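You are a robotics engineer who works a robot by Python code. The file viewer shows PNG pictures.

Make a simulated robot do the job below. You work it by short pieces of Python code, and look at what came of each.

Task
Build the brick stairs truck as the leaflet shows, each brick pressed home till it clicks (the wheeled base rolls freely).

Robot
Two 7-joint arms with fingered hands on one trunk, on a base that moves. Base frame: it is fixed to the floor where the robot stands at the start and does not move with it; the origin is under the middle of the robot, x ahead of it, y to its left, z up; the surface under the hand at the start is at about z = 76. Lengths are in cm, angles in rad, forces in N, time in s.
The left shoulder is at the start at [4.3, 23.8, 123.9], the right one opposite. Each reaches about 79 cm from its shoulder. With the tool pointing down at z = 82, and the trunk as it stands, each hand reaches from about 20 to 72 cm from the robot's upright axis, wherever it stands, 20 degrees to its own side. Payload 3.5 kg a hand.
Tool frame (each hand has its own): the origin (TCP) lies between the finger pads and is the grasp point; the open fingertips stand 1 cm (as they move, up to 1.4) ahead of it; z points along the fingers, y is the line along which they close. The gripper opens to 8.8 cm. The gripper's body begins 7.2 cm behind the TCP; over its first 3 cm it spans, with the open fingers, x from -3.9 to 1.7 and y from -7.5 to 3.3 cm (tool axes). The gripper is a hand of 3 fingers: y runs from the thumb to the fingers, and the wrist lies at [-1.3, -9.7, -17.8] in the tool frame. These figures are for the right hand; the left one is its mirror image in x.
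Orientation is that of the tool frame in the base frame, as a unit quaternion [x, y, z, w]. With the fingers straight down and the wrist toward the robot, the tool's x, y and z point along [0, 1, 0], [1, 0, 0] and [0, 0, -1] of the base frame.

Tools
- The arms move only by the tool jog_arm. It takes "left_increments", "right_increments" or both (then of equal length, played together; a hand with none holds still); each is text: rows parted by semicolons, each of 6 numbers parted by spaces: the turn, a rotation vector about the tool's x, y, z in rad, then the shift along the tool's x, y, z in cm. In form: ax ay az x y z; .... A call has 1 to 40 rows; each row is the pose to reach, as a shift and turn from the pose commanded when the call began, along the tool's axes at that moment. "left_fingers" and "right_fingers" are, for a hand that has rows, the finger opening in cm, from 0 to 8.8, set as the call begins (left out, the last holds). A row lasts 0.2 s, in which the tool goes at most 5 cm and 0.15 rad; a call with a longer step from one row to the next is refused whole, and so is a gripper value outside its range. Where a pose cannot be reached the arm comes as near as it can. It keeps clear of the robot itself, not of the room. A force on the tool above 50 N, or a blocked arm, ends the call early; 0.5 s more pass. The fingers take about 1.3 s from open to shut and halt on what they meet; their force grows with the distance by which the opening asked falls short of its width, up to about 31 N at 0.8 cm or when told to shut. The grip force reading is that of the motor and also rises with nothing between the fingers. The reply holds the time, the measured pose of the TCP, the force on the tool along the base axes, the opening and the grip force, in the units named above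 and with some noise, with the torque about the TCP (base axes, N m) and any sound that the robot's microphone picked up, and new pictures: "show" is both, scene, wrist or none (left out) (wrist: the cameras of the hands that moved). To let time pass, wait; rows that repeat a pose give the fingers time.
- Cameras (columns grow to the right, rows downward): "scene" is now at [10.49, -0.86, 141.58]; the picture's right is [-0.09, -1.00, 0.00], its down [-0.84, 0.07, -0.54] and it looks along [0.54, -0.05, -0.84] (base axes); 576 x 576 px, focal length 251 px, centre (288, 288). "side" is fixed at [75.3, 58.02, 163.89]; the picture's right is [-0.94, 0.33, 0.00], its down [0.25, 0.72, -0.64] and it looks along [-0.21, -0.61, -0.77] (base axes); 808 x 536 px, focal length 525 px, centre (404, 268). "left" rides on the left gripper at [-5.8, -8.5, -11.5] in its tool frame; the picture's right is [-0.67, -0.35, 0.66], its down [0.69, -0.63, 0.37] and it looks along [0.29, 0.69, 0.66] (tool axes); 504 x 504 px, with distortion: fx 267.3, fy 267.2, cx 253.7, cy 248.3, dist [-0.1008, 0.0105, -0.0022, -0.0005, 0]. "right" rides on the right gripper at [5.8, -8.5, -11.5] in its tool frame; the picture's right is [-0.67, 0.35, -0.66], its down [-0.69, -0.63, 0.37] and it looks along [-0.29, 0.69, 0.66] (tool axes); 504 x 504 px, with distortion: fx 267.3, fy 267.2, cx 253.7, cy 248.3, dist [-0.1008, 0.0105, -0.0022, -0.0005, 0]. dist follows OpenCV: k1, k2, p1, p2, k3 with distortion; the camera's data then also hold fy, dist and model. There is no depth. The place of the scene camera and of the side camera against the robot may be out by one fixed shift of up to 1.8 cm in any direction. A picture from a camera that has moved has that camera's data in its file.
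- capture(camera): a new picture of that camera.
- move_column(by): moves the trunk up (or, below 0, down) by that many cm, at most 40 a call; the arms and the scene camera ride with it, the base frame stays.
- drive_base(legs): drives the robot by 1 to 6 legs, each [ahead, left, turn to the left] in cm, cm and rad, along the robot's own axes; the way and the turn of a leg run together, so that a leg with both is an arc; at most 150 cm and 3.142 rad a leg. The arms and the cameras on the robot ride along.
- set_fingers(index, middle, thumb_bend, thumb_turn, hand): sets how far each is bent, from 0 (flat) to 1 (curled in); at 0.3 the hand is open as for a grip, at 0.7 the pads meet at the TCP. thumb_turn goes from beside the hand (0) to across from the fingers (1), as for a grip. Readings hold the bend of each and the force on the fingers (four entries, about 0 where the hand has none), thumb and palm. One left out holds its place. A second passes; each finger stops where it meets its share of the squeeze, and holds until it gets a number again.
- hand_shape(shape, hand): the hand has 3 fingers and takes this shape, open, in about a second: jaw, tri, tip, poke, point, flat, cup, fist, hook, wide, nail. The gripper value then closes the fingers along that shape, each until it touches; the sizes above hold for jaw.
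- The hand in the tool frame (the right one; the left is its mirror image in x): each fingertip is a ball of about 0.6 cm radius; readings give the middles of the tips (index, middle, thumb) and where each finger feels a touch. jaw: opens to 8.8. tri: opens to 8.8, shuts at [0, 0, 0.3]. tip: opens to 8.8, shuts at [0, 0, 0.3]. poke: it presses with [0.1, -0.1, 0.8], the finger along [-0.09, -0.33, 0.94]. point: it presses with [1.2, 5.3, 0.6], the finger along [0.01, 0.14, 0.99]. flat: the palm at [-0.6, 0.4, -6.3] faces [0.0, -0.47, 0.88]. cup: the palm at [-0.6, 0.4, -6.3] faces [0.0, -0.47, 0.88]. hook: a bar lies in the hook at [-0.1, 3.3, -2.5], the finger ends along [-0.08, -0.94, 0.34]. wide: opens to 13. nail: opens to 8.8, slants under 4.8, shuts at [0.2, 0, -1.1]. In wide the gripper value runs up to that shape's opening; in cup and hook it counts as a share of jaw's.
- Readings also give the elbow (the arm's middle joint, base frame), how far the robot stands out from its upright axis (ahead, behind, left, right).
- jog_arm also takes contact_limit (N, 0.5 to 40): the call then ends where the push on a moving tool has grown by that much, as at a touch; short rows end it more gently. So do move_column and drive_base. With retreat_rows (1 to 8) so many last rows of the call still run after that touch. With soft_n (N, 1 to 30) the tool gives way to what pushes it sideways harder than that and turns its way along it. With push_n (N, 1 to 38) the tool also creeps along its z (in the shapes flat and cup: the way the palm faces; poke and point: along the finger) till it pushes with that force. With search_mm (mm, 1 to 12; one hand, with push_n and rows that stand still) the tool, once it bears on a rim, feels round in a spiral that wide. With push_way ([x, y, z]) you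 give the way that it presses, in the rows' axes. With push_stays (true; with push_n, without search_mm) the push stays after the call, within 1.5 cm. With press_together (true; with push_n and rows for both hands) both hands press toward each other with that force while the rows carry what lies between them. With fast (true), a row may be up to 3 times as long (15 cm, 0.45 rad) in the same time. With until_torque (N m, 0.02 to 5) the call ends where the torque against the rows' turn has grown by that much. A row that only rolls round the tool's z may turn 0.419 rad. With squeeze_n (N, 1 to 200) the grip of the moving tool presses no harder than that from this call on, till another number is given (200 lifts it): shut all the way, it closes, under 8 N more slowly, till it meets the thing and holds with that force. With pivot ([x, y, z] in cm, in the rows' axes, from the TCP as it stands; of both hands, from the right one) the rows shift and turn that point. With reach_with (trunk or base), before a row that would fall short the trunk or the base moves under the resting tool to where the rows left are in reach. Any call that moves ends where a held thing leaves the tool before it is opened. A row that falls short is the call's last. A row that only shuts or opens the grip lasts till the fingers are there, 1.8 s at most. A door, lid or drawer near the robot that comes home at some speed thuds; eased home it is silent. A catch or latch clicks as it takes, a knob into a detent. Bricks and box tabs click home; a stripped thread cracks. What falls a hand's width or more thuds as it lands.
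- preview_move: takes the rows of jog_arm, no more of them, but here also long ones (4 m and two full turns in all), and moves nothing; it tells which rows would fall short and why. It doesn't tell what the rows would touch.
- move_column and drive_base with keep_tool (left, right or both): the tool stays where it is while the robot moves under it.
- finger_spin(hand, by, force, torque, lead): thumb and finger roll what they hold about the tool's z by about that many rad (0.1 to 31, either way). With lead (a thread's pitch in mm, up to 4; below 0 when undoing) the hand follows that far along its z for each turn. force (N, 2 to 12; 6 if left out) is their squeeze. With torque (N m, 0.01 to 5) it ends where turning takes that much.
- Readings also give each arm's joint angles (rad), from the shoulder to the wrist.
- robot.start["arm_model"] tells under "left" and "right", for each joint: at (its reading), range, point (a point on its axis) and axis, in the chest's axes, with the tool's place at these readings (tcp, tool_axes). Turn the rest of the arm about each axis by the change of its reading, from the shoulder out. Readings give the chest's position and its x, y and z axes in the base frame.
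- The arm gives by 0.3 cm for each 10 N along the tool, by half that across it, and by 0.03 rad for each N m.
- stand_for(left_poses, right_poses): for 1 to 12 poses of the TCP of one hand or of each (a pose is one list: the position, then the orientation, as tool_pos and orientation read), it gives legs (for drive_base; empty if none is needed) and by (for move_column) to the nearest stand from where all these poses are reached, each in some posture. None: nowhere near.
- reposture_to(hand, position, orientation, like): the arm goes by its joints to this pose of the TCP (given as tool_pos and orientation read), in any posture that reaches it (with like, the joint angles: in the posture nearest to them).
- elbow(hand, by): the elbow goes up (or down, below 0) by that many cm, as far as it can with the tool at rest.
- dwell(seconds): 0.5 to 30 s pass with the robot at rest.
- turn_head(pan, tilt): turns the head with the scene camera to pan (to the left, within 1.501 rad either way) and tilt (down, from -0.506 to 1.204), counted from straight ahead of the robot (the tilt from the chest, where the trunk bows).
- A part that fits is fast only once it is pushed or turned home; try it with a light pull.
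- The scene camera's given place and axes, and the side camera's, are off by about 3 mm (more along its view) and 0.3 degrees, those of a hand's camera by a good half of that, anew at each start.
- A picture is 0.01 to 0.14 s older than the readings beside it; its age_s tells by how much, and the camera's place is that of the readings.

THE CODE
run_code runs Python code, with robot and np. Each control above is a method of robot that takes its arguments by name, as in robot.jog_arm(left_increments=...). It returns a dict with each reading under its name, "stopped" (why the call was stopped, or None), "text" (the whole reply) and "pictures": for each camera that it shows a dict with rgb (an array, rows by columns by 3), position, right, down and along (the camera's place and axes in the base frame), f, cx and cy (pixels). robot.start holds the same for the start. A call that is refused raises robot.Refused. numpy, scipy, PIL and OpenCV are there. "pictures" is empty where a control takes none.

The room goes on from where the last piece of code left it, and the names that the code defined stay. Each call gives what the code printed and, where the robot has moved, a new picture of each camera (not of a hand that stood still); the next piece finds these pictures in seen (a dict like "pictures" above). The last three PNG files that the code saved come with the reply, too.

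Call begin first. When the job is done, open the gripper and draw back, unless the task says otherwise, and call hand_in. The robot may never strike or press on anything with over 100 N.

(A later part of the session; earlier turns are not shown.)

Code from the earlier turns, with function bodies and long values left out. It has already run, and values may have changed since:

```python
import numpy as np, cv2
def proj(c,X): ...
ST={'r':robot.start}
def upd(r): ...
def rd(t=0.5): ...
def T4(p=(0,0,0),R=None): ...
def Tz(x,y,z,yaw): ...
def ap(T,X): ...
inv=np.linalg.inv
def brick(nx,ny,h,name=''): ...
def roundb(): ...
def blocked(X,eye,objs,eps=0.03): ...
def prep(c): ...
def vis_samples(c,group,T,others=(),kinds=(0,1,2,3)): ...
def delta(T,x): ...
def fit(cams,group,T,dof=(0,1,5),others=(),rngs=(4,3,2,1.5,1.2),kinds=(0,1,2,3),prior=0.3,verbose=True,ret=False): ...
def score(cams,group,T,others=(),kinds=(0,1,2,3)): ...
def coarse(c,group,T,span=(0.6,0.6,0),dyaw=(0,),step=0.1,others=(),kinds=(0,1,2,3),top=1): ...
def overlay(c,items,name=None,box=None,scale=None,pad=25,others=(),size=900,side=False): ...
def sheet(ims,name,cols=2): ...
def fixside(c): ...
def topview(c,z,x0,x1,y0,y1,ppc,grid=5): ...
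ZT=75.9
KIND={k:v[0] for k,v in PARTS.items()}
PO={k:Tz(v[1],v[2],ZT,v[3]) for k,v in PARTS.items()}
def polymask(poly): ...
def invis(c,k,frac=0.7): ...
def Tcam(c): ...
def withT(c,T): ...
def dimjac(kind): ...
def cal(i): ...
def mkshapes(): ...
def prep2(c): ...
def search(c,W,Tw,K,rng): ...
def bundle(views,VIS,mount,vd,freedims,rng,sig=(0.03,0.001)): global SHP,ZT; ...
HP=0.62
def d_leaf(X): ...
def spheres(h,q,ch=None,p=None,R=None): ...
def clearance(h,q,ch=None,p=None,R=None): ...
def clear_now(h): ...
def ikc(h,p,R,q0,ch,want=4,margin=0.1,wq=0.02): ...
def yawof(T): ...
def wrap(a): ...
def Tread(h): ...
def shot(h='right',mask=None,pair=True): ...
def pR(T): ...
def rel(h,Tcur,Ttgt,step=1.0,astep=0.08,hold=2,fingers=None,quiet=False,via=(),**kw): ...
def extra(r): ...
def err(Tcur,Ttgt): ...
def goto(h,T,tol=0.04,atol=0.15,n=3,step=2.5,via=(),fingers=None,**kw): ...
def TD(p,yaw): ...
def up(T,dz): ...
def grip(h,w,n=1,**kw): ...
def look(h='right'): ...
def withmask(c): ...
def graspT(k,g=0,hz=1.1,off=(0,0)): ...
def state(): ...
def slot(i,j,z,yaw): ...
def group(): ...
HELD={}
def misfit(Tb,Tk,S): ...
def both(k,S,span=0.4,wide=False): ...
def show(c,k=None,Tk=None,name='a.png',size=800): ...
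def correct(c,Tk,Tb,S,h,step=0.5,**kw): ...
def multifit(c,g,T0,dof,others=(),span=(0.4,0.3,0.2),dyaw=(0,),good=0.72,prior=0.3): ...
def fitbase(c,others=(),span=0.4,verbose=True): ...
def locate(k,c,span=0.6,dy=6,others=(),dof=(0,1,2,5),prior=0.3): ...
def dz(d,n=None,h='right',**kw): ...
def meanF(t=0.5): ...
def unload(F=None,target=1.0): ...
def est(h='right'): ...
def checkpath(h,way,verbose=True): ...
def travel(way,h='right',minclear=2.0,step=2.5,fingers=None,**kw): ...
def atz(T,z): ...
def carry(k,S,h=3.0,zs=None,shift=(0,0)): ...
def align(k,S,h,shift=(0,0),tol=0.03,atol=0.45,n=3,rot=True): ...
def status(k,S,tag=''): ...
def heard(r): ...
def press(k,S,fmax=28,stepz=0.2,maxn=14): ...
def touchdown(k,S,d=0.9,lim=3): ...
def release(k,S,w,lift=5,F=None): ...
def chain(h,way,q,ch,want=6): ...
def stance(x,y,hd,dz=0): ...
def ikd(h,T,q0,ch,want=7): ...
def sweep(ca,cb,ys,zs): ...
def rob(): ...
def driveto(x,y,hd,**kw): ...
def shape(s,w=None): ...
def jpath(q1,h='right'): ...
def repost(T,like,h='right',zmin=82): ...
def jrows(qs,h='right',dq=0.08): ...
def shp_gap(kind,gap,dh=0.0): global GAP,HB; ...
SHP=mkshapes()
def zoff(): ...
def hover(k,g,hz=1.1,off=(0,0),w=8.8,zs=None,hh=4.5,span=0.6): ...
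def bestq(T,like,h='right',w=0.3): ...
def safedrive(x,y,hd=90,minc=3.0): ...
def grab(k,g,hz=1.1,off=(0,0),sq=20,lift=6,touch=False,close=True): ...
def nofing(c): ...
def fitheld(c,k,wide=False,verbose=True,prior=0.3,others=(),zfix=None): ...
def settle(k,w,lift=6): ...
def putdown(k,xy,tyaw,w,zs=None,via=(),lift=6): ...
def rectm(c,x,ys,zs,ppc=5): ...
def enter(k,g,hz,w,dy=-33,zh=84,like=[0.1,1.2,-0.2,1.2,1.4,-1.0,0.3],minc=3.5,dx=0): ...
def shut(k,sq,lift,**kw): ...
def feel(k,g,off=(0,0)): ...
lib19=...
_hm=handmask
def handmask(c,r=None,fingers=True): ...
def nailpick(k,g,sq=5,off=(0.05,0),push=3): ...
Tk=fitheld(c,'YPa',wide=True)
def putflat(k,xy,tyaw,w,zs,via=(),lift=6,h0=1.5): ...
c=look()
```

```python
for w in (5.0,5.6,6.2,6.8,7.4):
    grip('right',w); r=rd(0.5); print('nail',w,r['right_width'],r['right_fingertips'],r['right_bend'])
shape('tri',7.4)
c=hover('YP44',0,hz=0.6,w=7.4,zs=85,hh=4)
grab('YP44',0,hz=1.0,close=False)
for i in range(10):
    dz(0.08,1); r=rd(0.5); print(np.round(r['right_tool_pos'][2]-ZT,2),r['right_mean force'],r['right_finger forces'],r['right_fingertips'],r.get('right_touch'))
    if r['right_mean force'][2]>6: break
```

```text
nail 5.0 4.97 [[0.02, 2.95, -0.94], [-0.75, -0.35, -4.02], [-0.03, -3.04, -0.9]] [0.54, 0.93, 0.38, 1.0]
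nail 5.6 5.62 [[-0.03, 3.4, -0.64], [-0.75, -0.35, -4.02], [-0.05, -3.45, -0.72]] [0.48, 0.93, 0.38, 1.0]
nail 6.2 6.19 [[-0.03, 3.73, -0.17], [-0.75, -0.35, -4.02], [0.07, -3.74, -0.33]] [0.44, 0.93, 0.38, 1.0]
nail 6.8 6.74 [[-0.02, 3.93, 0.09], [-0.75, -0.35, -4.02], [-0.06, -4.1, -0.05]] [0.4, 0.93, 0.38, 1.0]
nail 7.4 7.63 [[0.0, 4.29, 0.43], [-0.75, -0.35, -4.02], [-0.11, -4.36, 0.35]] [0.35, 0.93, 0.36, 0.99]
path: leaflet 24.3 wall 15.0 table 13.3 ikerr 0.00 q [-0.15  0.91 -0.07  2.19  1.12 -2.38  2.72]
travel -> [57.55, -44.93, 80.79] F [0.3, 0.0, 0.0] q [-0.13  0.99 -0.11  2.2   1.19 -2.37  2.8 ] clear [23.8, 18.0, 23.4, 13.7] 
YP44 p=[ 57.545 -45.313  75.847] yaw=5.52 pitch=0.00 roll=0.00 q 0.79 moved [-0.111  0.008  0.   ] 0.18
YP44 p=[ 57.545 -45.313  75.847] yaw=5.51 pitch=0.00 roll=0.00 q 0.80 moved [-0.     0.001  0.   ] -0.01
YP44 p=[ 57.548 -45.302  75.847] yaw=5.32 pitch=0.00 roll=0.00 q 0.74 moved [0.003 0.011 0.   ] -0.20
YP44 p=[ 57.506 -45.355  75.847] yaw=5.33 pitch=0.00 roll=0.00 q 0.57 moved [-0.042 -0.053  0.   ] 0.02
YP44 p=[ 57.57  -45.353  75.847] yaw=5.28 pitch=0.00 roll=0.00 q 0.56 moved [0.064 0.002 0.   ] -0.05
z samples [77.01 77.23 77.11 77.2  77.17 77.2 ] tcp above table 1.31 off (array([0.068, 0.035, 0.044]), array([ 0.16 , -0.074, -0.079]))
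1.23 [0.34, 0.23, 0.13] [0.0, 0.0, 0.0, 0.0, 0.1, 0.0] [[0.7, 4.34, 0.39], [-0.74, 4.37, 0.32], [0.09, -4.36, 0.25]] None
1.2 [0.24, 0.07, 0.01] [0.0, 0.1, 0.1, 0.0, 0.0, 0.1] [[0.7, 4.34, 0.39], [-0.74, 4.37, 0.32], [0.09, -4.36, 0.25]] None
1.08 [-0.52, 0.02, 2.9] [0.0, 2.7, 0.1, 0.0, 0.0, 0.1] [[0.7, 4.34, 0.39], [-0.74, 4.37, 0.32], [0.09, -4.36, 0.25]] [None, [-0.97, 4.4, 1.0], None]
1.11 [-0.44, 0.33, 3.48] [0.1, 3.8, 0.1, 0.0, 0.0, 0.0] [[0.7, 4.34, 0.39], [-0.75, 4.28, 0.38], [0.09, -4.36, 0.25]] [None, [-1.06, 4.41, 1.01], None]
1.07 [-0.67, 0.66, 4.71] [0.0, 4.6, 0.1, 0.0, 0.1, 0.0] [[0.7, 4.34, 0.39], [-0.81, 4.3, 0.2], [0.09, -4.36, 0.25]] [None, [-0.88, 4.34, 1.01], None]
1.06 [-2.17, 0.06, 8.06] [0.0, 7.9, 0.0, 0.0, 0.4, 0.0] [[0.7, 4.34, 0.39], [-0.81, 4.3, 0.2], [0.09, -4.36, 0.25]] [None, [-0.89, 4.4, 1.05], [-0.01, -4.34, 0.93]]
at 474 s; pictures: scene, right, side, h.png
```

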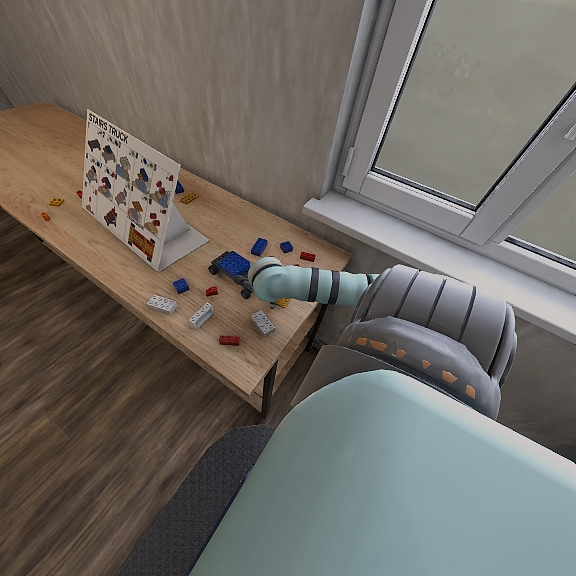

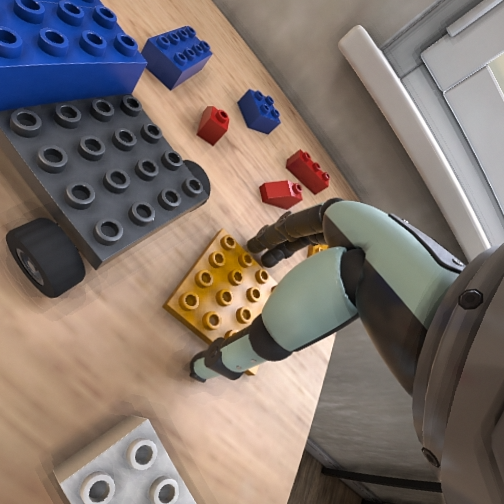

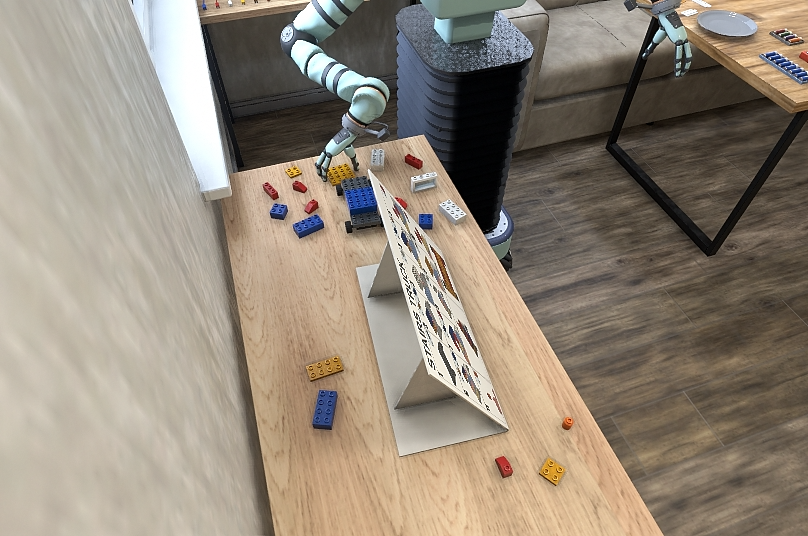

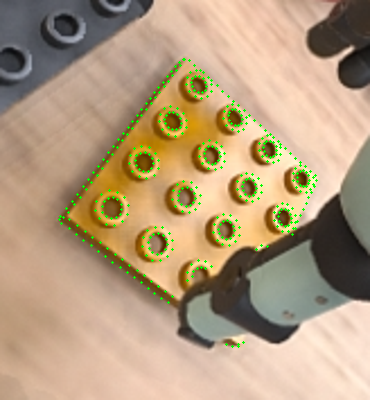

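```python
dz(-0.12,1); meanF()
r=grip('right',6.6,3,push_n=3); meanF(); print(ST['r']['right_width'],ST['r']['right_fingertips'],ST['r'].get('right_touch'))
r=grip('right',0,1,squeeze_n=4,push_n=3)
for i in range(3):
    meanF(); r=ST['r']; print(r['right_width'],r['right_fingertips'],r.get('right_touch'))
c=look(); locate('YP44',nofing(c),span=0.4,dy=4); HELD['YP44']=inv(c['tool'])@PO['YP44']; print(HELD['YP44'][:3,3])
for i in range(4):
    dz(-0.2,2); meanF(); r=ST['r']; c=look(); Tk=fitheld(c,'YP44',wide=True); print('lifted %.2f'%(Tk[2,3]-ZT),r['right_width'],r['right_fingertips'],r.get('right_touch'))
overlay(c,[(SHP['p44'],Tk)],'a.png',size=600,pad=25,side=True)
```

```text
F [-1.52, -0.8, 6.81] M [-0.05, -0.34, -0.03] fingers [0.0, 6.8, 0.0, 0.0, 0.1, 0.0] 
  F [-0.26, -0.39, 2.93] M [0.01, -0.09, 0.02] fingers [0.3, 2.9, 0.1, 0.0, 0.5, 0.0] 
6.04 [[0.79, 3.68, 0.35], [-0.73, 3.81, 0.32], [0.01, -3.7, 0.2]] [None, [-0.99, 3.77, 0.98], [0.01, -3.1, 0.2]]
  F [0.39, 0.12, 1.12] M [0.0, -0.04, 0.01] fingers [2.2, 2.5, 0.0, 0.0, 3.8, 0.0] 
5.91 [[0.77, 3.68, 0.34], [-0.68, 3.68, 0.31], [0.01, -3.54, 0.21]] [[0.64, 3.21, 0.38], [-0.98, 3.43, 0.63], [-0.03, -3.11, 0.3]]
  F [0.31, -0.2, 0.88] M [0.0, -0.04, -0.02] fingers [2.0, 2.7, 0.0, 0.0, 4.0, 0.1] 
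5.91 [[0.77, 3.68, 0.34], [-0.68, 3.68, 0.31], [0.01, -3.54, 0.21]] [[0.66, 3.2, 0.39], [-0.83, 3.44, 0.6], [-0.02, -3.13, 0.3]]
  F [-0.13, -0.16, 0.98] M [0.01, -0.06, 0.01] fingers [2.1, 2.5, 0.1, 0.0, 3.8, 0.1] 
5.91 [[0.77, 3.68, 0.34], [-0.68, 3.68, 0.31], [0.01, -3.54, 0.21]] [[0.69, 3.23, 0.4], [-0.89, 3.36, 0.6], [-0.05, -3.15, 0.27]]
YP44 p=[ 57.923 -45.285  75.608] yaw=6.19 pitch=0.00 roll=0.00 q 0.75 moved [ 0.354  0.068 -0.239] 0.91
[-0.103  0.194  1.261]
  F [0.02, -0.19, -0.07] M [-0.01, 0.0, 0.0] fingers [1.7, 1.6, 0.0, 0.1, 3.6, 0.0] 
held YP44 in tool [-0.069  0.095  1.207] up [ 0.005  0.033 -0.999] change [-0.098  0.035  0.054] [-0.01  2.05 -0.19] q 0.83
lifted -0.06 5.88 [[0.77, 3.68, 0.34], [-0.68, 3.68, 0.31], [0.01, -3.54, 0.21]] [[0.69, 3.2, 0.57], [-0.81, 3.17, 0.51], [0.05, -3.16, 0.27]]
  F [-0.22, -0.99, 1.91] M [0.0, -0.03, 0.0] fingers [1.9, 1.9, 0.0, 0.0, 4.0, 0.0] 
held YP44 in tool [-0.105  0.161  1.338] up [ 0.005  0.078 -0.997] change [ 0.07  -0.036 -0.129] [ 0.02  2.57 -0.26] q 0.83
lifted 0.07 5.65 [[0.8, 3.48, 0.28], [-0.67, 3.53, 0.29], [-0.04, -3.56, 0.16]] [[0.74, 3.26, 0.59], [-0.77, 3.13, 0.58], [-0.01, -3.05, 0.24]]
  F [-0.19, 0.41, 0.69] M [0.01, -0.03, 0.03] fingers [1.6, 1.8, 0.1, 0.1, 3.5, 0.0] 
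held YP44 in tool [-0.07   0.201  1.414] up [ 0.005  0.078 -0.997] change [ 0.045  0.036 -0.072] [-0.01  0.05  0.08] q 0.81
lifted 0.10 5.93 [[0.8, 3.48, 0.28], [-0.67, 3.53, 0.29], [-0.01, -3.47, 0.34]] [[0.78, 3.16, 0.4], [-0.62, 3.15, 0.64], [-0.04, -2.98, 0.3]]
  F [-0.05, -0.1, -0.15] M [0.03, 0.04, 0.0] fingers [0.3, 0.3, 0.0, 0.1, 0.6, 0.0] 
held YP44 in tool [-0.022  0.037  1.856] up [ 0.002 -0.004 -1.   ] change [-0.128  0.051 -0.454] [ 0.11 -4.74  0.17] q 0.81
lifted -0.14 5.52 [[0.83, 3.36, 0.28], [-0.68, 3.32, 0.27], [0.12, -2.92, 0.27]] [None, None, [-0.06, -2.69, 0.52]]
at 486 s; pictures: scene, right, side, a.png
```

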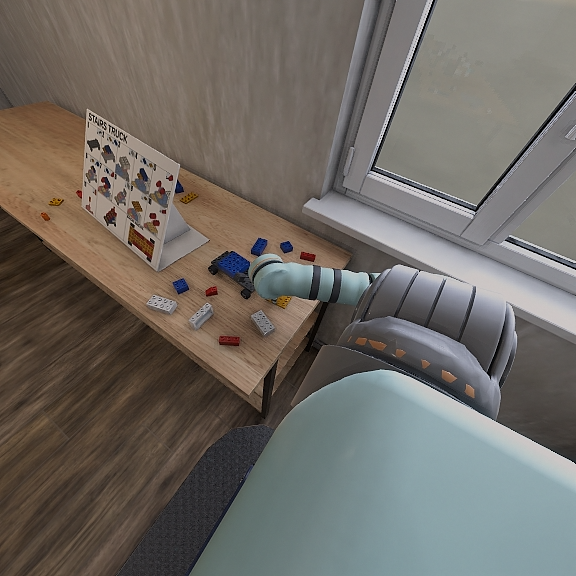

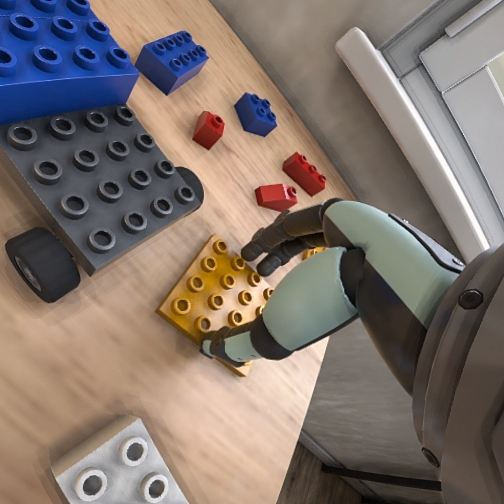

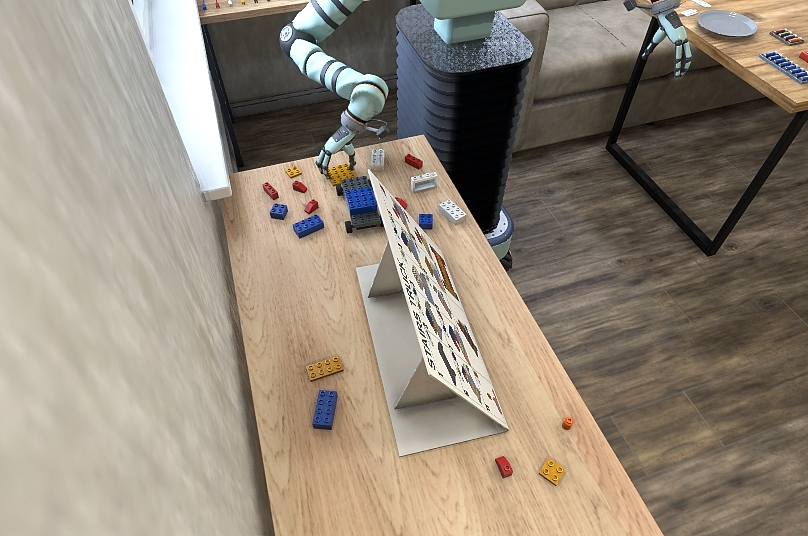

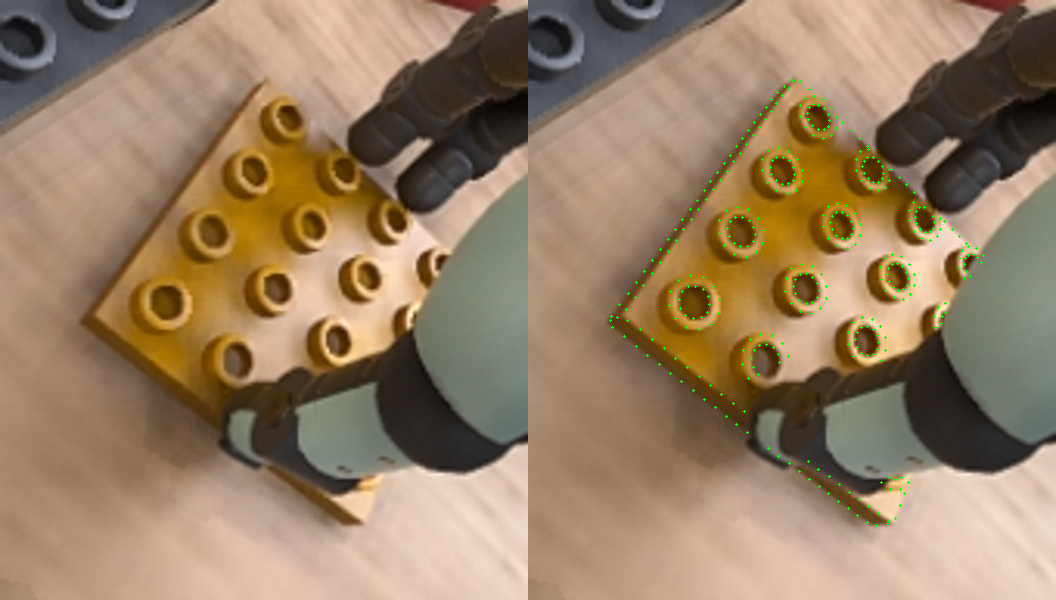

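```python
grip('right',7.6); dz(-7,7); c=look(); locate('YP44',c,dof=(0,1,5))
travel([TD((62,-44,89),20)],fingers=8.8)
enter('B1',0,1.1,8.8,dy=-34,dx=0.0,like=[-0.1,1.5,-0.5,1.4,1.3,-0.35,0.6],minc=3.0)
print(ST['r']['right_joint angles'],clear_now('right'))
```

```text
YP44 p=[ 57.692 -45.339  75.847] yaw=5.96 pitch=0.00 roll=0.00 q 0.82 moved [-0.232 -0.054  0.   ] -0.23
path: leaflet 25.1 wall 22.2 table 21.5 ikerr 0.00 q [-0.24  0.99  0.29  2.26  1.22 -2.23  2.23]
travel -> [62.07, -44.07, 88.95] F [0.6, -0.8, -0.3] q [-0.26  1.03  0.29  2.27  1.23 -2.2   2.25] clear [25.2, 18.0, 22.1, 21.7] 
grasp q [-0.19  1.48 -0.4   1.39  1.3  -0.3   0.6 ] e 0.01 leaf 5.2 wall 9.8
target q [-0.86  1.65  0.4   1.59  1.6  -0.47  0.53] e 0.00
joint path: leaflet 25.4 wall 9.7 min tcp z 84.8 range [ 61.8 -46.4  84.8] [ 76.5 -41.1  89.2]
[76.5, -40.99, 89.04] [-0.824, 1.611, 0.407, 1.606, 1.562, -0.531, 0.557] None []
path: leaflet 31.6 wall 9.7 table 16.5 ikerr 0.00 q [-0.5   1.68 -0.1   1.54  1.46 -0.31  0.61]
travel -> [76.43, -41.15, 83.97] F [0.3, 0.0, 1.1] q [-0.54  1.61  0.02  1.55  1.45 -0.4   0.58] clear [31.7, 18.0, 9.7, 16.9] 
drive clear leaflet 5.9 wall 9.7
robot [11.6, -17.89, 1.57] R [76.12, 15.82, 83.88] L [-22.65, 22.11, 96.93] None []
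[-0.545, 1.606, 0.021, 1.546, 1.447, -0.401, 0.585] (np.float64(6.1), 18, np.float64(10.0), np.float64(16.7))
at 497 s; pictures: scene, right, left, side
```

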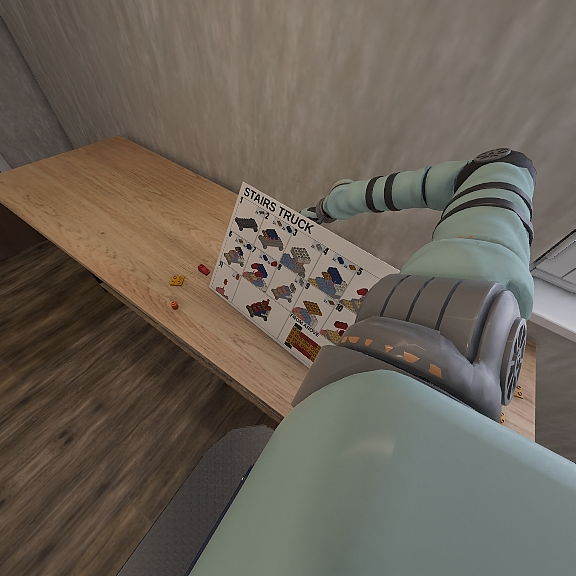

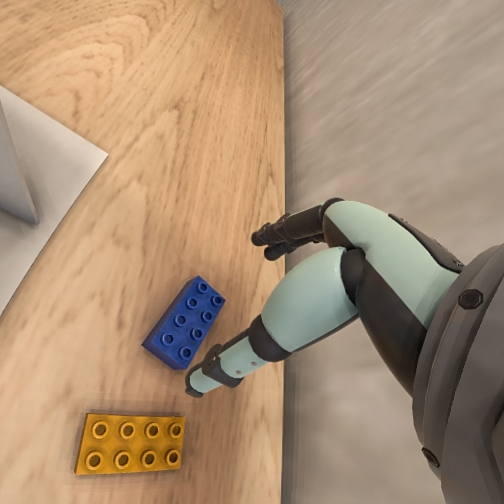

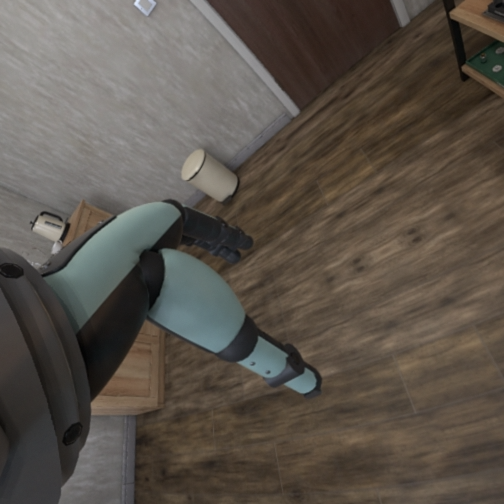

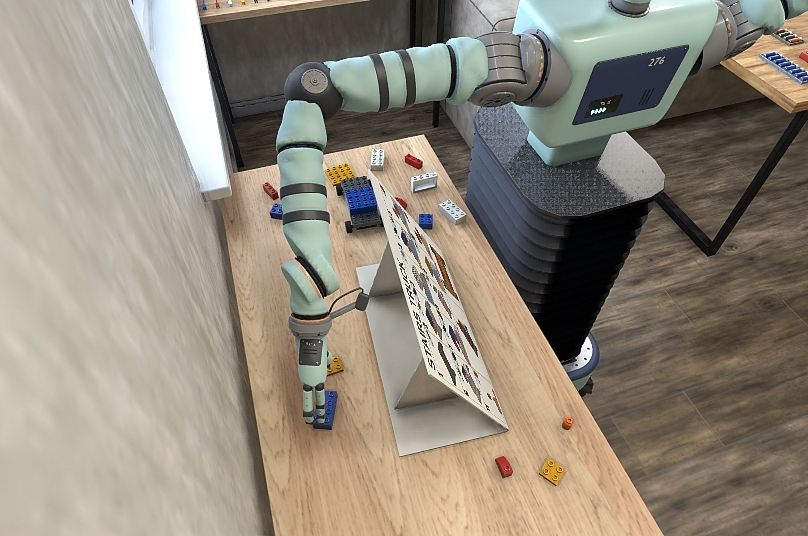

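```python
c=hover('B1',0,w=8.8,zs=84,hh=3.5); locate('YP24',c,dof=(0,1,5))
w=checkpath('right',[graspT('B1',0)]); assert w[0]>3.5
grab('B1',0,sq=15,lift=6); print(clear_now('right'),ST['r']['right_joint angles'])
```

```text
path: leaflet 5.9 wall 9.8 table 13.3 ikerr 0.00 q [-0.41  1.47 -0.05  1.49  1.38 -0.46  0.54]
travel -> [76.39, 15.35, 80.86] F [-0.7, 0.6, 0.2] q [-0.42  1.51 -0.08  1.5   1.39 -0.41  0.55] clear [6.2, 7.0, 9.7, 13.6] 
B1 p=[76.359 15.739 75.847] yaw=65.93 pitch=0.00 roll=0.00 q 0.81 moved [-0.024  0.376  0.   ] -0.22
YP24 p=[74.525  7.483 75.847] yaw=1.90 pitch=0.00 roll=0.00 q 0.76 moved [-0.047  0.287  0.   ] -0.31
path: leaflet 3.7 wall 9.8 table 9.8 ikerr 0.00 q [-0.27  1.4  -0.19  1.4   1.32 -0.42  0.52]
B1 p=[76.359 15.739 75.847] yaw=65.92 pitch=0.00 roll=0.00 q 0.81 moved [-0. -0.  0.] -0.01
B1 p=[76.424 15.614 75.847] yaw=65.74 pitch=0.00 roll=0.00 q 0.73 moved [ 0.065 -0.125  0.   ] -0.18
B1 p=[76.377 15.792 75.847] yaw=65.93 pitch=0.00 roll=0.00 q 0.75 moved [-0.046  0.178  0.   ] 0.20
B1 p=[76.427 15.606 75.847] yaw=65.88 pitch=0.00 roll=0.00 q 0.74 moved [ 0.05  -0.186  0.   ] -0.06
z samples [77.19 77.19 77.24 77.25 77.15 77.19] tcp above table 1.36 off (array([ 0.079, -0.001,  0.094]), array([-0.303, -0.206, -0.048]))
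grip 0 5.56 [7.3, 6.5, 0.1, 0.0, 13.7, 0.0] [[0.74, 3.36, 0.34], [-0.79, 3.38, 0.35], [0.09, -3.0, 0.21]] [-0.23, -0.3, 0.32] [[0.72, 3.73, 0.26], [-0.72, 3.71, 0.29], [-0.05, -3.46, 0.13]]
B1 p=[76.47  15.756 75.847] yaw=66.03 pitch=0.00 roll=0.00 q 0.78 moved [0.043 0.151 0.   ] 0.15
  in tool [-0.059  0.17   1.356]
held B1 in tool [-0.101  0.269  1.48 ] up [-0.003 -0.003 -1.   ] change [ 0.099 -0.042 -0.123] [ 0.49 -0.36  0.15] q 0.88
(np.float64(6.5), 18, np.float64(9.8), np.float64(16.1)) [-0.522, 1.592, -0.007, 1.532, 1.429, -0.384, 0.588]
at 507 s; pictures: scene, right, side, h.png
```

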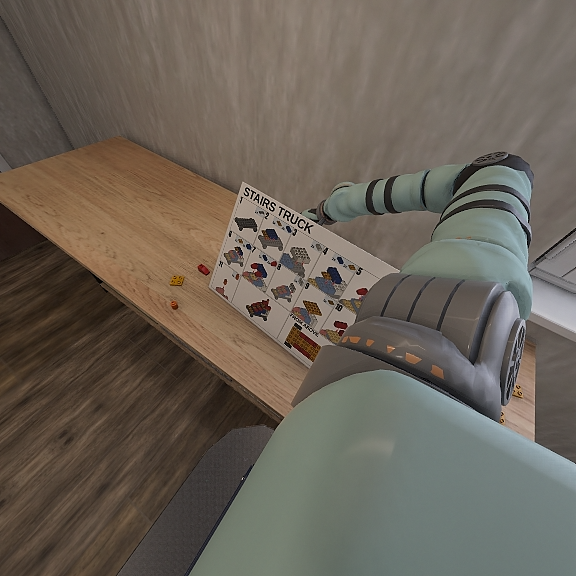

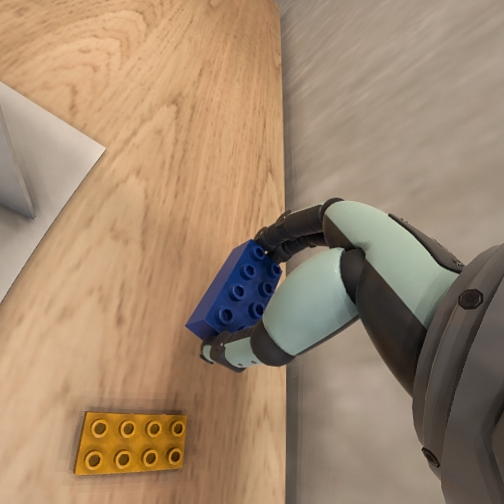

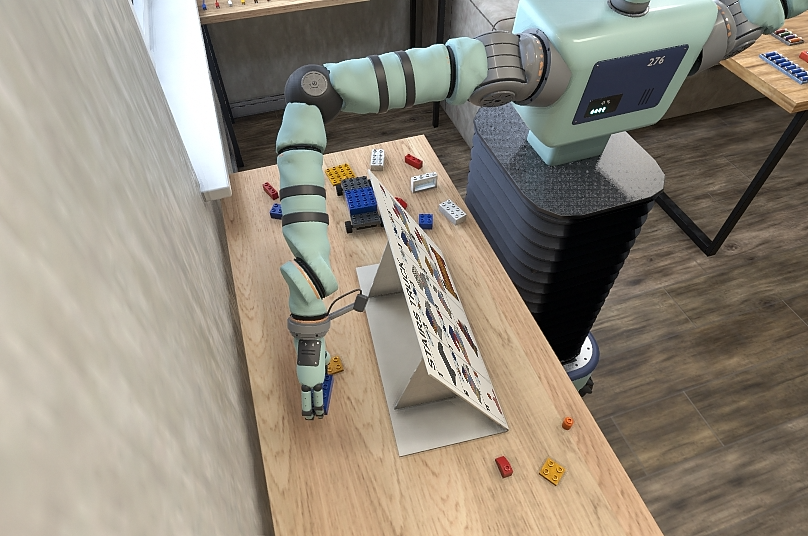

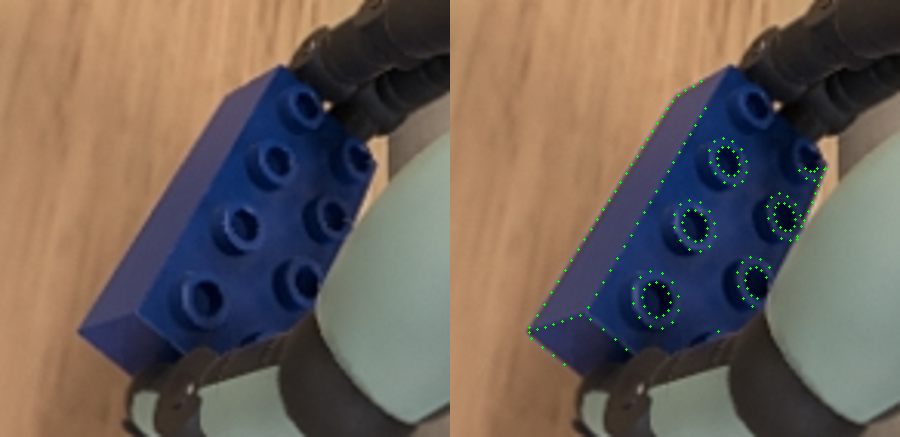

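```python
safedrive(11.3,-62)
r=upd(robot.elbow(hand='right',by=-7)); print(r['right_joint angles'],extra(r))
putdown('B1',(69.8,-23.6),15,8.4,zs=83.5)
```

```text
drive clear leaflet 6.5 wall 9.8
robot [10.96, -62.86, 1.565] R [76.05, -29.39, 83.43] L [-22.9, -22.56, 96.97] None []
[-0.449, 1.311, 0.234, 1.536, 1.396, -0.723, 0.485] []
path: leaflet 5.1 wall 10.1 table 10.9 ikerr 0.00 q [ 0.09  0.8   0.14  1.59  0.72 -1.74  1.8 ]
travel -> [69.71, -23.67, 78.44] F [1.1, -0.2, 0.2] q [ 0.07  1.05 -0.1   1.61  0.89 -1.65  2.01] clear [7.2, 18.0, 14.4, 11.3] 
  >> ["stopped in row 13 (right hand): the force on the tool changed by as much as was asked; the commanded pose now lies on the row's line, as far along as the tool got"]
  F [-0.17, 0.52, 1.65] M [0.0, -0.04, 0.0] fingers [7.4, 7.0, 0.1, 0.1, 14.4, 0.0] 
held B1 in tool [-0.009  0.252  1.462] up [-0.001  0.001 -1.   ] change [-0.017  0.092  0.018] [-0.13  0.23 -1.03] q 0.87
   bottom z 75.76485283661499
B1 p=[ 69.863 -23.558  75.847] yaw=14.80 pitch=0.00 roll=0.00 q 0.86 moved [0.097 0.013 0.   ] 0.47
at 521 s; pictures: scene, right, left, side, h.png
```

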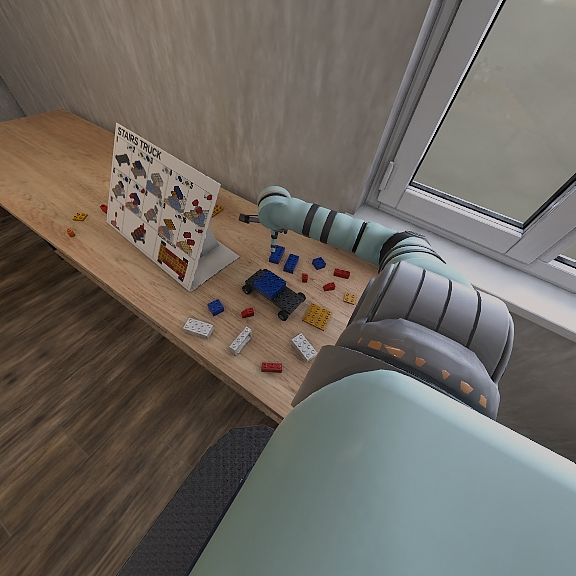

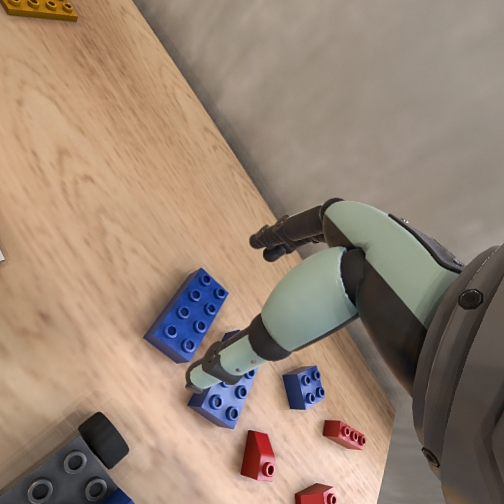

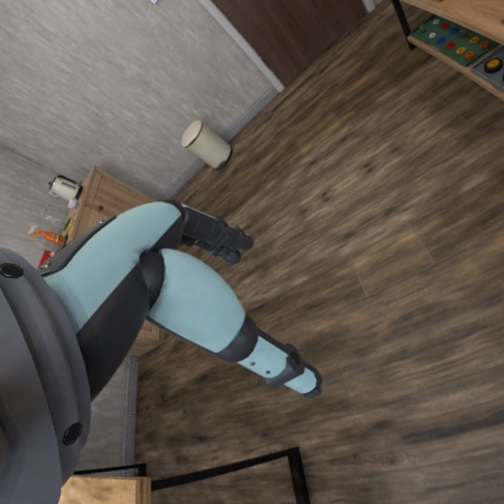

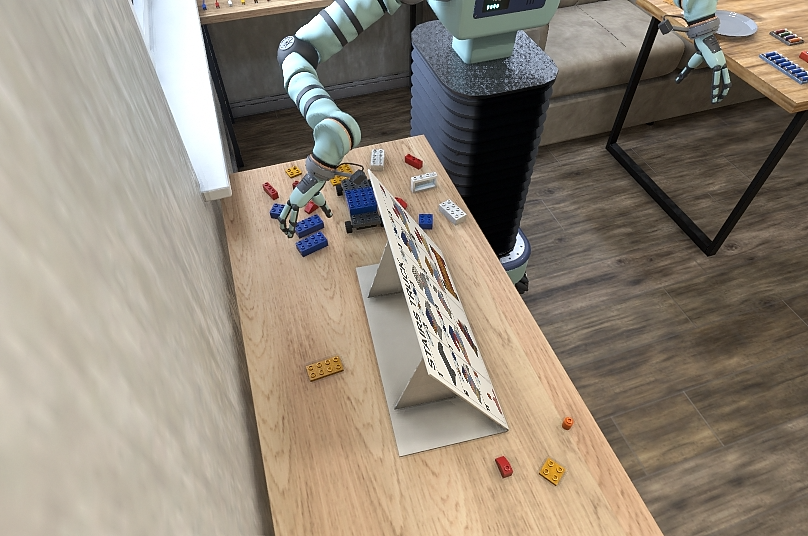

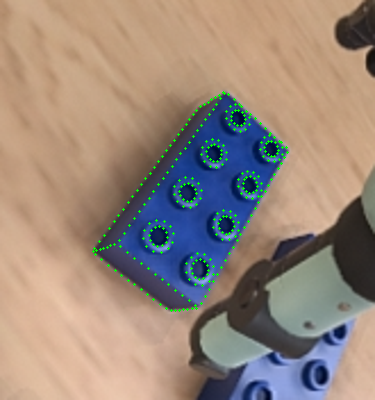

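```python
travel([TD((72,-31,88.5),30)])
shape('nail',4.2)
enter('YP24',90,-0.7,4.2,dy=-32,zh=82,like=[-0.3,1.35,-0.1,1.25,2.1,-0.6,-0.6],minc=3.5)
c=hover('YP24',90,hz=-0.7,w=4.2,zs=82,hh=5)
w=checkpath('right',[graspT('YP24',90,-0.7)])
```

```text
path: leaflet 9.3 wall 12.4 table 18.5 ikerr 0.00 q [-0.37  1.1   0.44  1.92  1.08 -1.59  1.59]
travel -> [71.91, -30.9, 88.21] F [-0.3, 0.2, -0.4] q [-0.47  1.23  0.4   1.93  1.09 -1.47  1.68] clear [13.8, 18.0, 12.5, 21.0] 
grasp q [-0.16  1.46 -0.49  1.27  2.7  -0.38 -1.11] e 0.00 leaf 6.3 wall 7.6
target q [-0.94  1.64  0.42  1.51  2.5  -0.53 -0.68] e 0.00
joint path: leaflet 14.1 wall 8.0 min tcp z 85.9 range [ 68.5 -34.8  85.9] [ 74.2 -31.2  89. ]
[74.2, -31.14, 89.12] [-0.897, 1.592, 0.435, 1.529, 2.386, -0.571, -0.579] None []
path: leaflet 23.8 wall 8.0 table 14.5 ikerr 0.00 q [-0.49  1.55 -0.07  1.43  2.45 -0.45 -0.77]
travel -> [74.18, -30.98, 82.04] F [-0.2, -0.4, -0.2] q [-0.51  1.48  0.04  1.44  2.27 -0.52 -0.63] clear [23.6, 15.0, 8.2, 14.7] 
drive clear leaflet 8.1 wall 8.0
robot [11.38, -23.75, 1.572] R [74.19, 7.9, 82.08] L [-22.83, 15.93, 97.07] None []
path: leaflet 7.2 wall 7.6 table 13.0 ikerr 0.00 q [-0.45  1.42  0.    1.4   2.23 -0.55 -0.64]
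travel -> [74.55, 7.93, 80.53] F [0.0, -0.1, -1.0] q [-0.45  1.43  0.    1.4   2.25 -0.54 -0.65] clear [7.3, 6.0, 7.6, 13.2] 
YP24 p=[74.654  7.382 75.847] yaw=2.03 pitch=0.00 roll=0.00 q 0.83 moved [ 0.129 -0.101  0.   ] 0.12
path: leaflet 5.2 wall 7.4 table 8.0 ikerr 0.00 q [-0.29  1.31 -0.14  1.27  2.24 -0.54 -0.77]
at 533 s; pictures: scene, right, left, side, h.png
```

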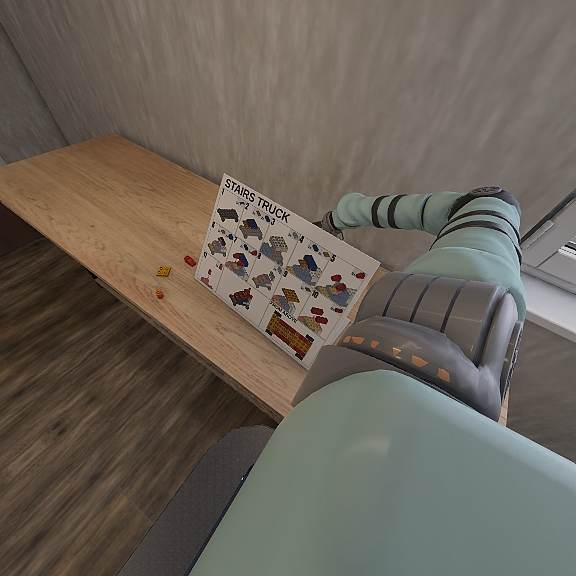

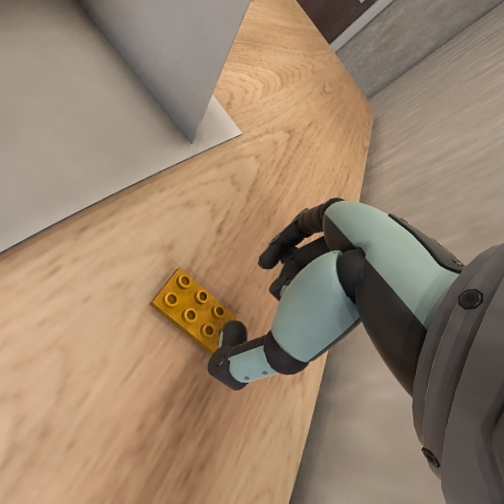

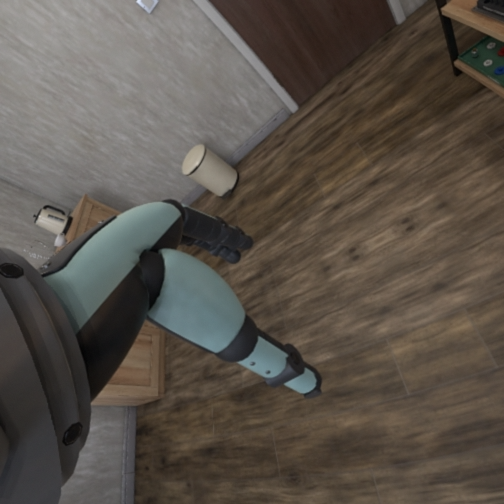

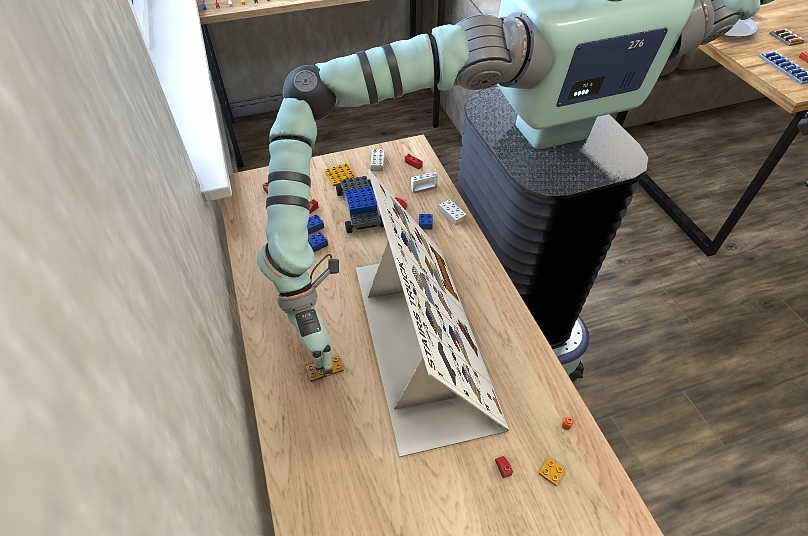

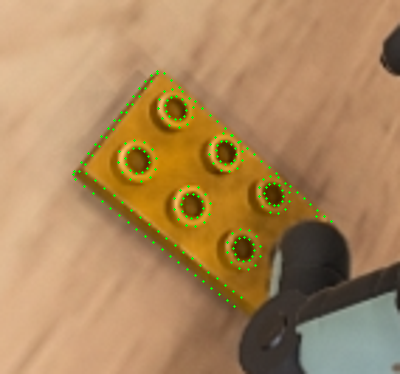

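```python
ok=nailpick('YP24',90,off=(0.0,0)); print(ok,clear_now('right'))
if ST['r']['right_finger forces'][4]>3:
    dz(-2,3); meanF(); c=look(); Tk=fitheld(c,'YP24',wide=True); print(Tk[2,3]-ZT,ST['r'].get('right_touch'))
    overlay(c,[(SHP['p24'],Tk)],'a.png',size=500,pad=25,side=True)
```

```text
YP24 p=[74.653  7.382 75.847] yaw=2.02 pitch=0.00 roll=0.00 q 0.82 moved [-0.  0.  0.] -0.01
YP24 p=[74.48   7.43  75.847] yaw=2.02 pitch=0.00 roll=0.00 q 0.85 moved [-0.174  0.048  0.   ] 0.00
YP24 p=[74.568  7.324 75.847] yaw=2.07 pitch=0.00 roll=0.00 q 0.78 moved [ 0.088 -0.106  0.   ] 0.05
YP24 p=[74.483  7.329 75.847] yaw=1.84 pitch=0.00 roll=0.00 q 0.82 moved [-0.085  0.005  0.   ] -0.23
z samples [76.13 76.07 76.23 76.21 76.17 76.13] tcp above table 0.31 off (array([0.008, 0.016, 0.04 ]), array([ 0.048, -0.089, -0.043]))
  >> ["stopped in row 10 (right hand): the force on the tool changed by as much as was asked; the commanded pose now lies on the row's line, as far along as the tool got"]
  F [0.17, -0.01, 0.72] M [0.02, -0.03, 0.0] fingers [0.5, 0.0, 0.0, 0.1, 0.0, 0.0] 
  F [0.41, -0.22, 4.8] M [0.09, 0.01, -0.01] fingers [3.8, 0.1, 0.0, 0.1, 0.6, 0.1] 
[[0.04, 2.66, -1.05], [-0.78, -0.29, -3.83], [-0.08, -2.73, -1.22]] [[0.28, 2.54, -0.33], None, [-0.21, -2.53, -0.46]] -0.23724730927834514
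grip 1 2.7 [6.7, 0.0, 0.0, 0.0, 6.1, 0.0] [[0.28, 1.51, -0.88], None, [0.09, -1.73, -0.92]] [0.26, -0.1, 1.18] [[0.19, 1.97, -1.13], [-0.76, -0.32, -4.46], [0.24, -2.1, -1.11]]
YP24 p=[74.577  7.521 75.729] yaw=1.97 pitch=0.00 roll=0.00 q 0.81 moved [ 0.094  0.192 -0.118] 0.13
  in tool [-0.027 -0.061 -0.219]
  F [-0.03, 0.32, -0.55] M [-0.03, 0.0, -0.02] fingers [4.7, 0.0, 0.0, 0.1, 4.4, 0.1] 
held YP24 in tool [-0.06  -0.031  0.05 ] up [ 0.086  0.063 -0.994] change [ 0.033  0.03  -0.269] [-3.61 -4.93 -0.29] q 0.88
lifted 0.28 [[-0.13, 1.53, -0.71], None, [0.03, -1.66, -0.7]] 2.6
False (np.float64(5.6), 5, np.float64(7.5), np.float64(9.0))
  F [-0.02, -0.39, -0.25] M [0.03, -0.01, 0.0] fingers [4.7, 0.0, 0.0, 0.1, 4.3, 0.0] 
held YP24 in tool [-0.082 -0.022  0.065] up [ 0.124  0.058 -0.991] change [ 0.021  0.011 -0.015] [ 0.34 -2.2  -0.34] q 0.77
2.321852145656493 [[-0.03, 1.5, -0.6], None, [0.01, -1.61, -0.68]]
at 547 s; pictures: scene, right, side, a.png
```

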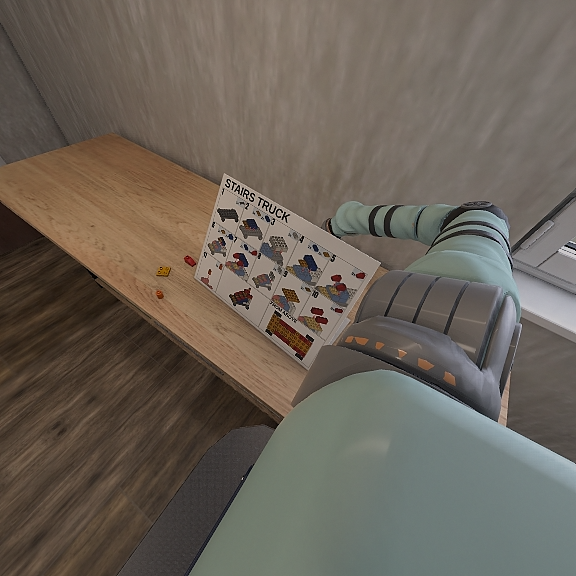

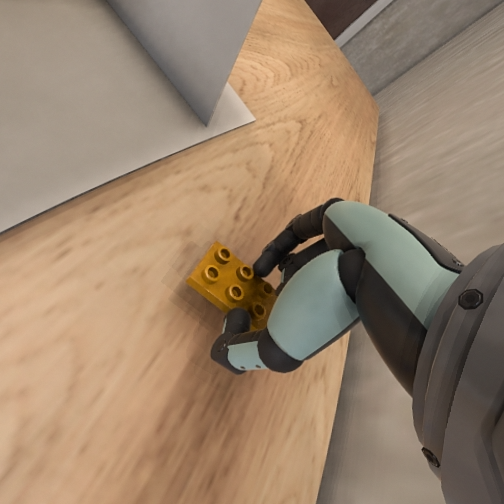

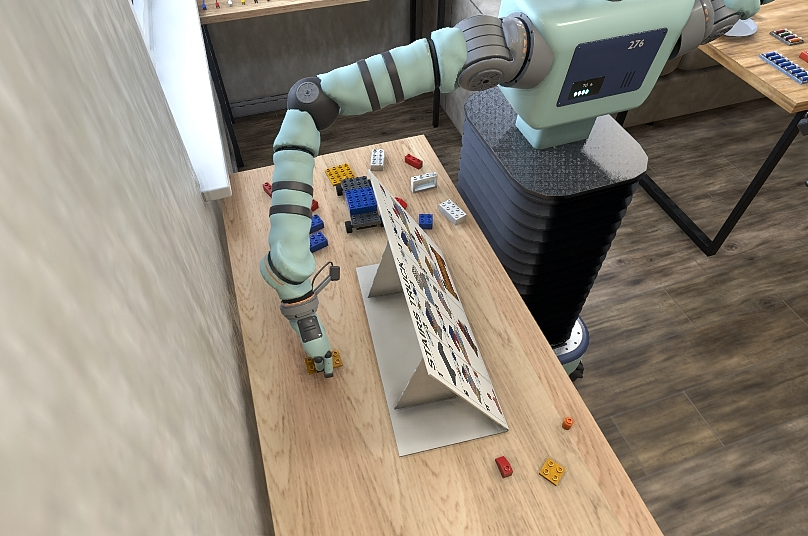

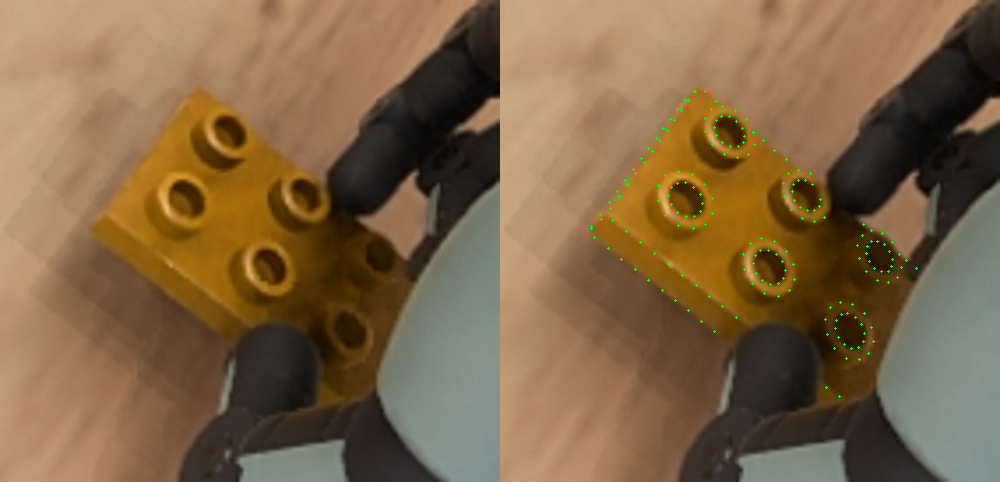

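```python
dz(-4,4)
safedrive(11.3,-64)
r=upd(robot.elbow(hand='right',by=-4)); print(r['right_joint angles'],extra(r))
k='YP24'
travel([TD((74.75,-36.3,82.5),62)])
c=look(); Tk=fitheld(c,k,wide=True); locate('BB1',c,dof=(0,1,5),others=[(SHP['p24'],Tk)])
overlay(c,[(SHP['p24'],Tk),(SHP['b22'],PO['BB1'])],'a.png',size=600,pad=25,side=True)
```

```text
drive clear leaflet 8.1 wall 7.7
robot [11.73, -64.19, 1.576] R [74.42, -32.45, 82.4] L [-22.86, -24.41, 97.04] None []
[-0.482, 1.285, 0.248, 1.443, 1.993, -0.75, -0.435] []
path: leaflet 26.3 wall 10.0 table 14.9 ikerr 0.00 q [-0.65  1.15  0.41  1.71  1.22 -0.77  0.61]
travel -> [74.78, -36.38, 82.57] F [-0.4, 0.5, 0.3] q [-0.78  1.34  0.33  1.71  1.16 -0.56  0.77] clear [26.3, 18.0, 11.2, 15.3] 
held YP24 in tool [-0.21   0.204  0.43 ] up [ 0.184  0.063 -0.981] change [ 0.08   0.247 -0.364] [-0.25 -3.47 -0.83] q 0.36
BB1 p=[ 74.715 -36.262  75.847] yaw=-31.06 pitch=0.00 roll=0.00 q 0.69 moved [-0.036  0.042  0.   ] -0.39
at 553 s; pictures: scene, right, left, side, a.png
```

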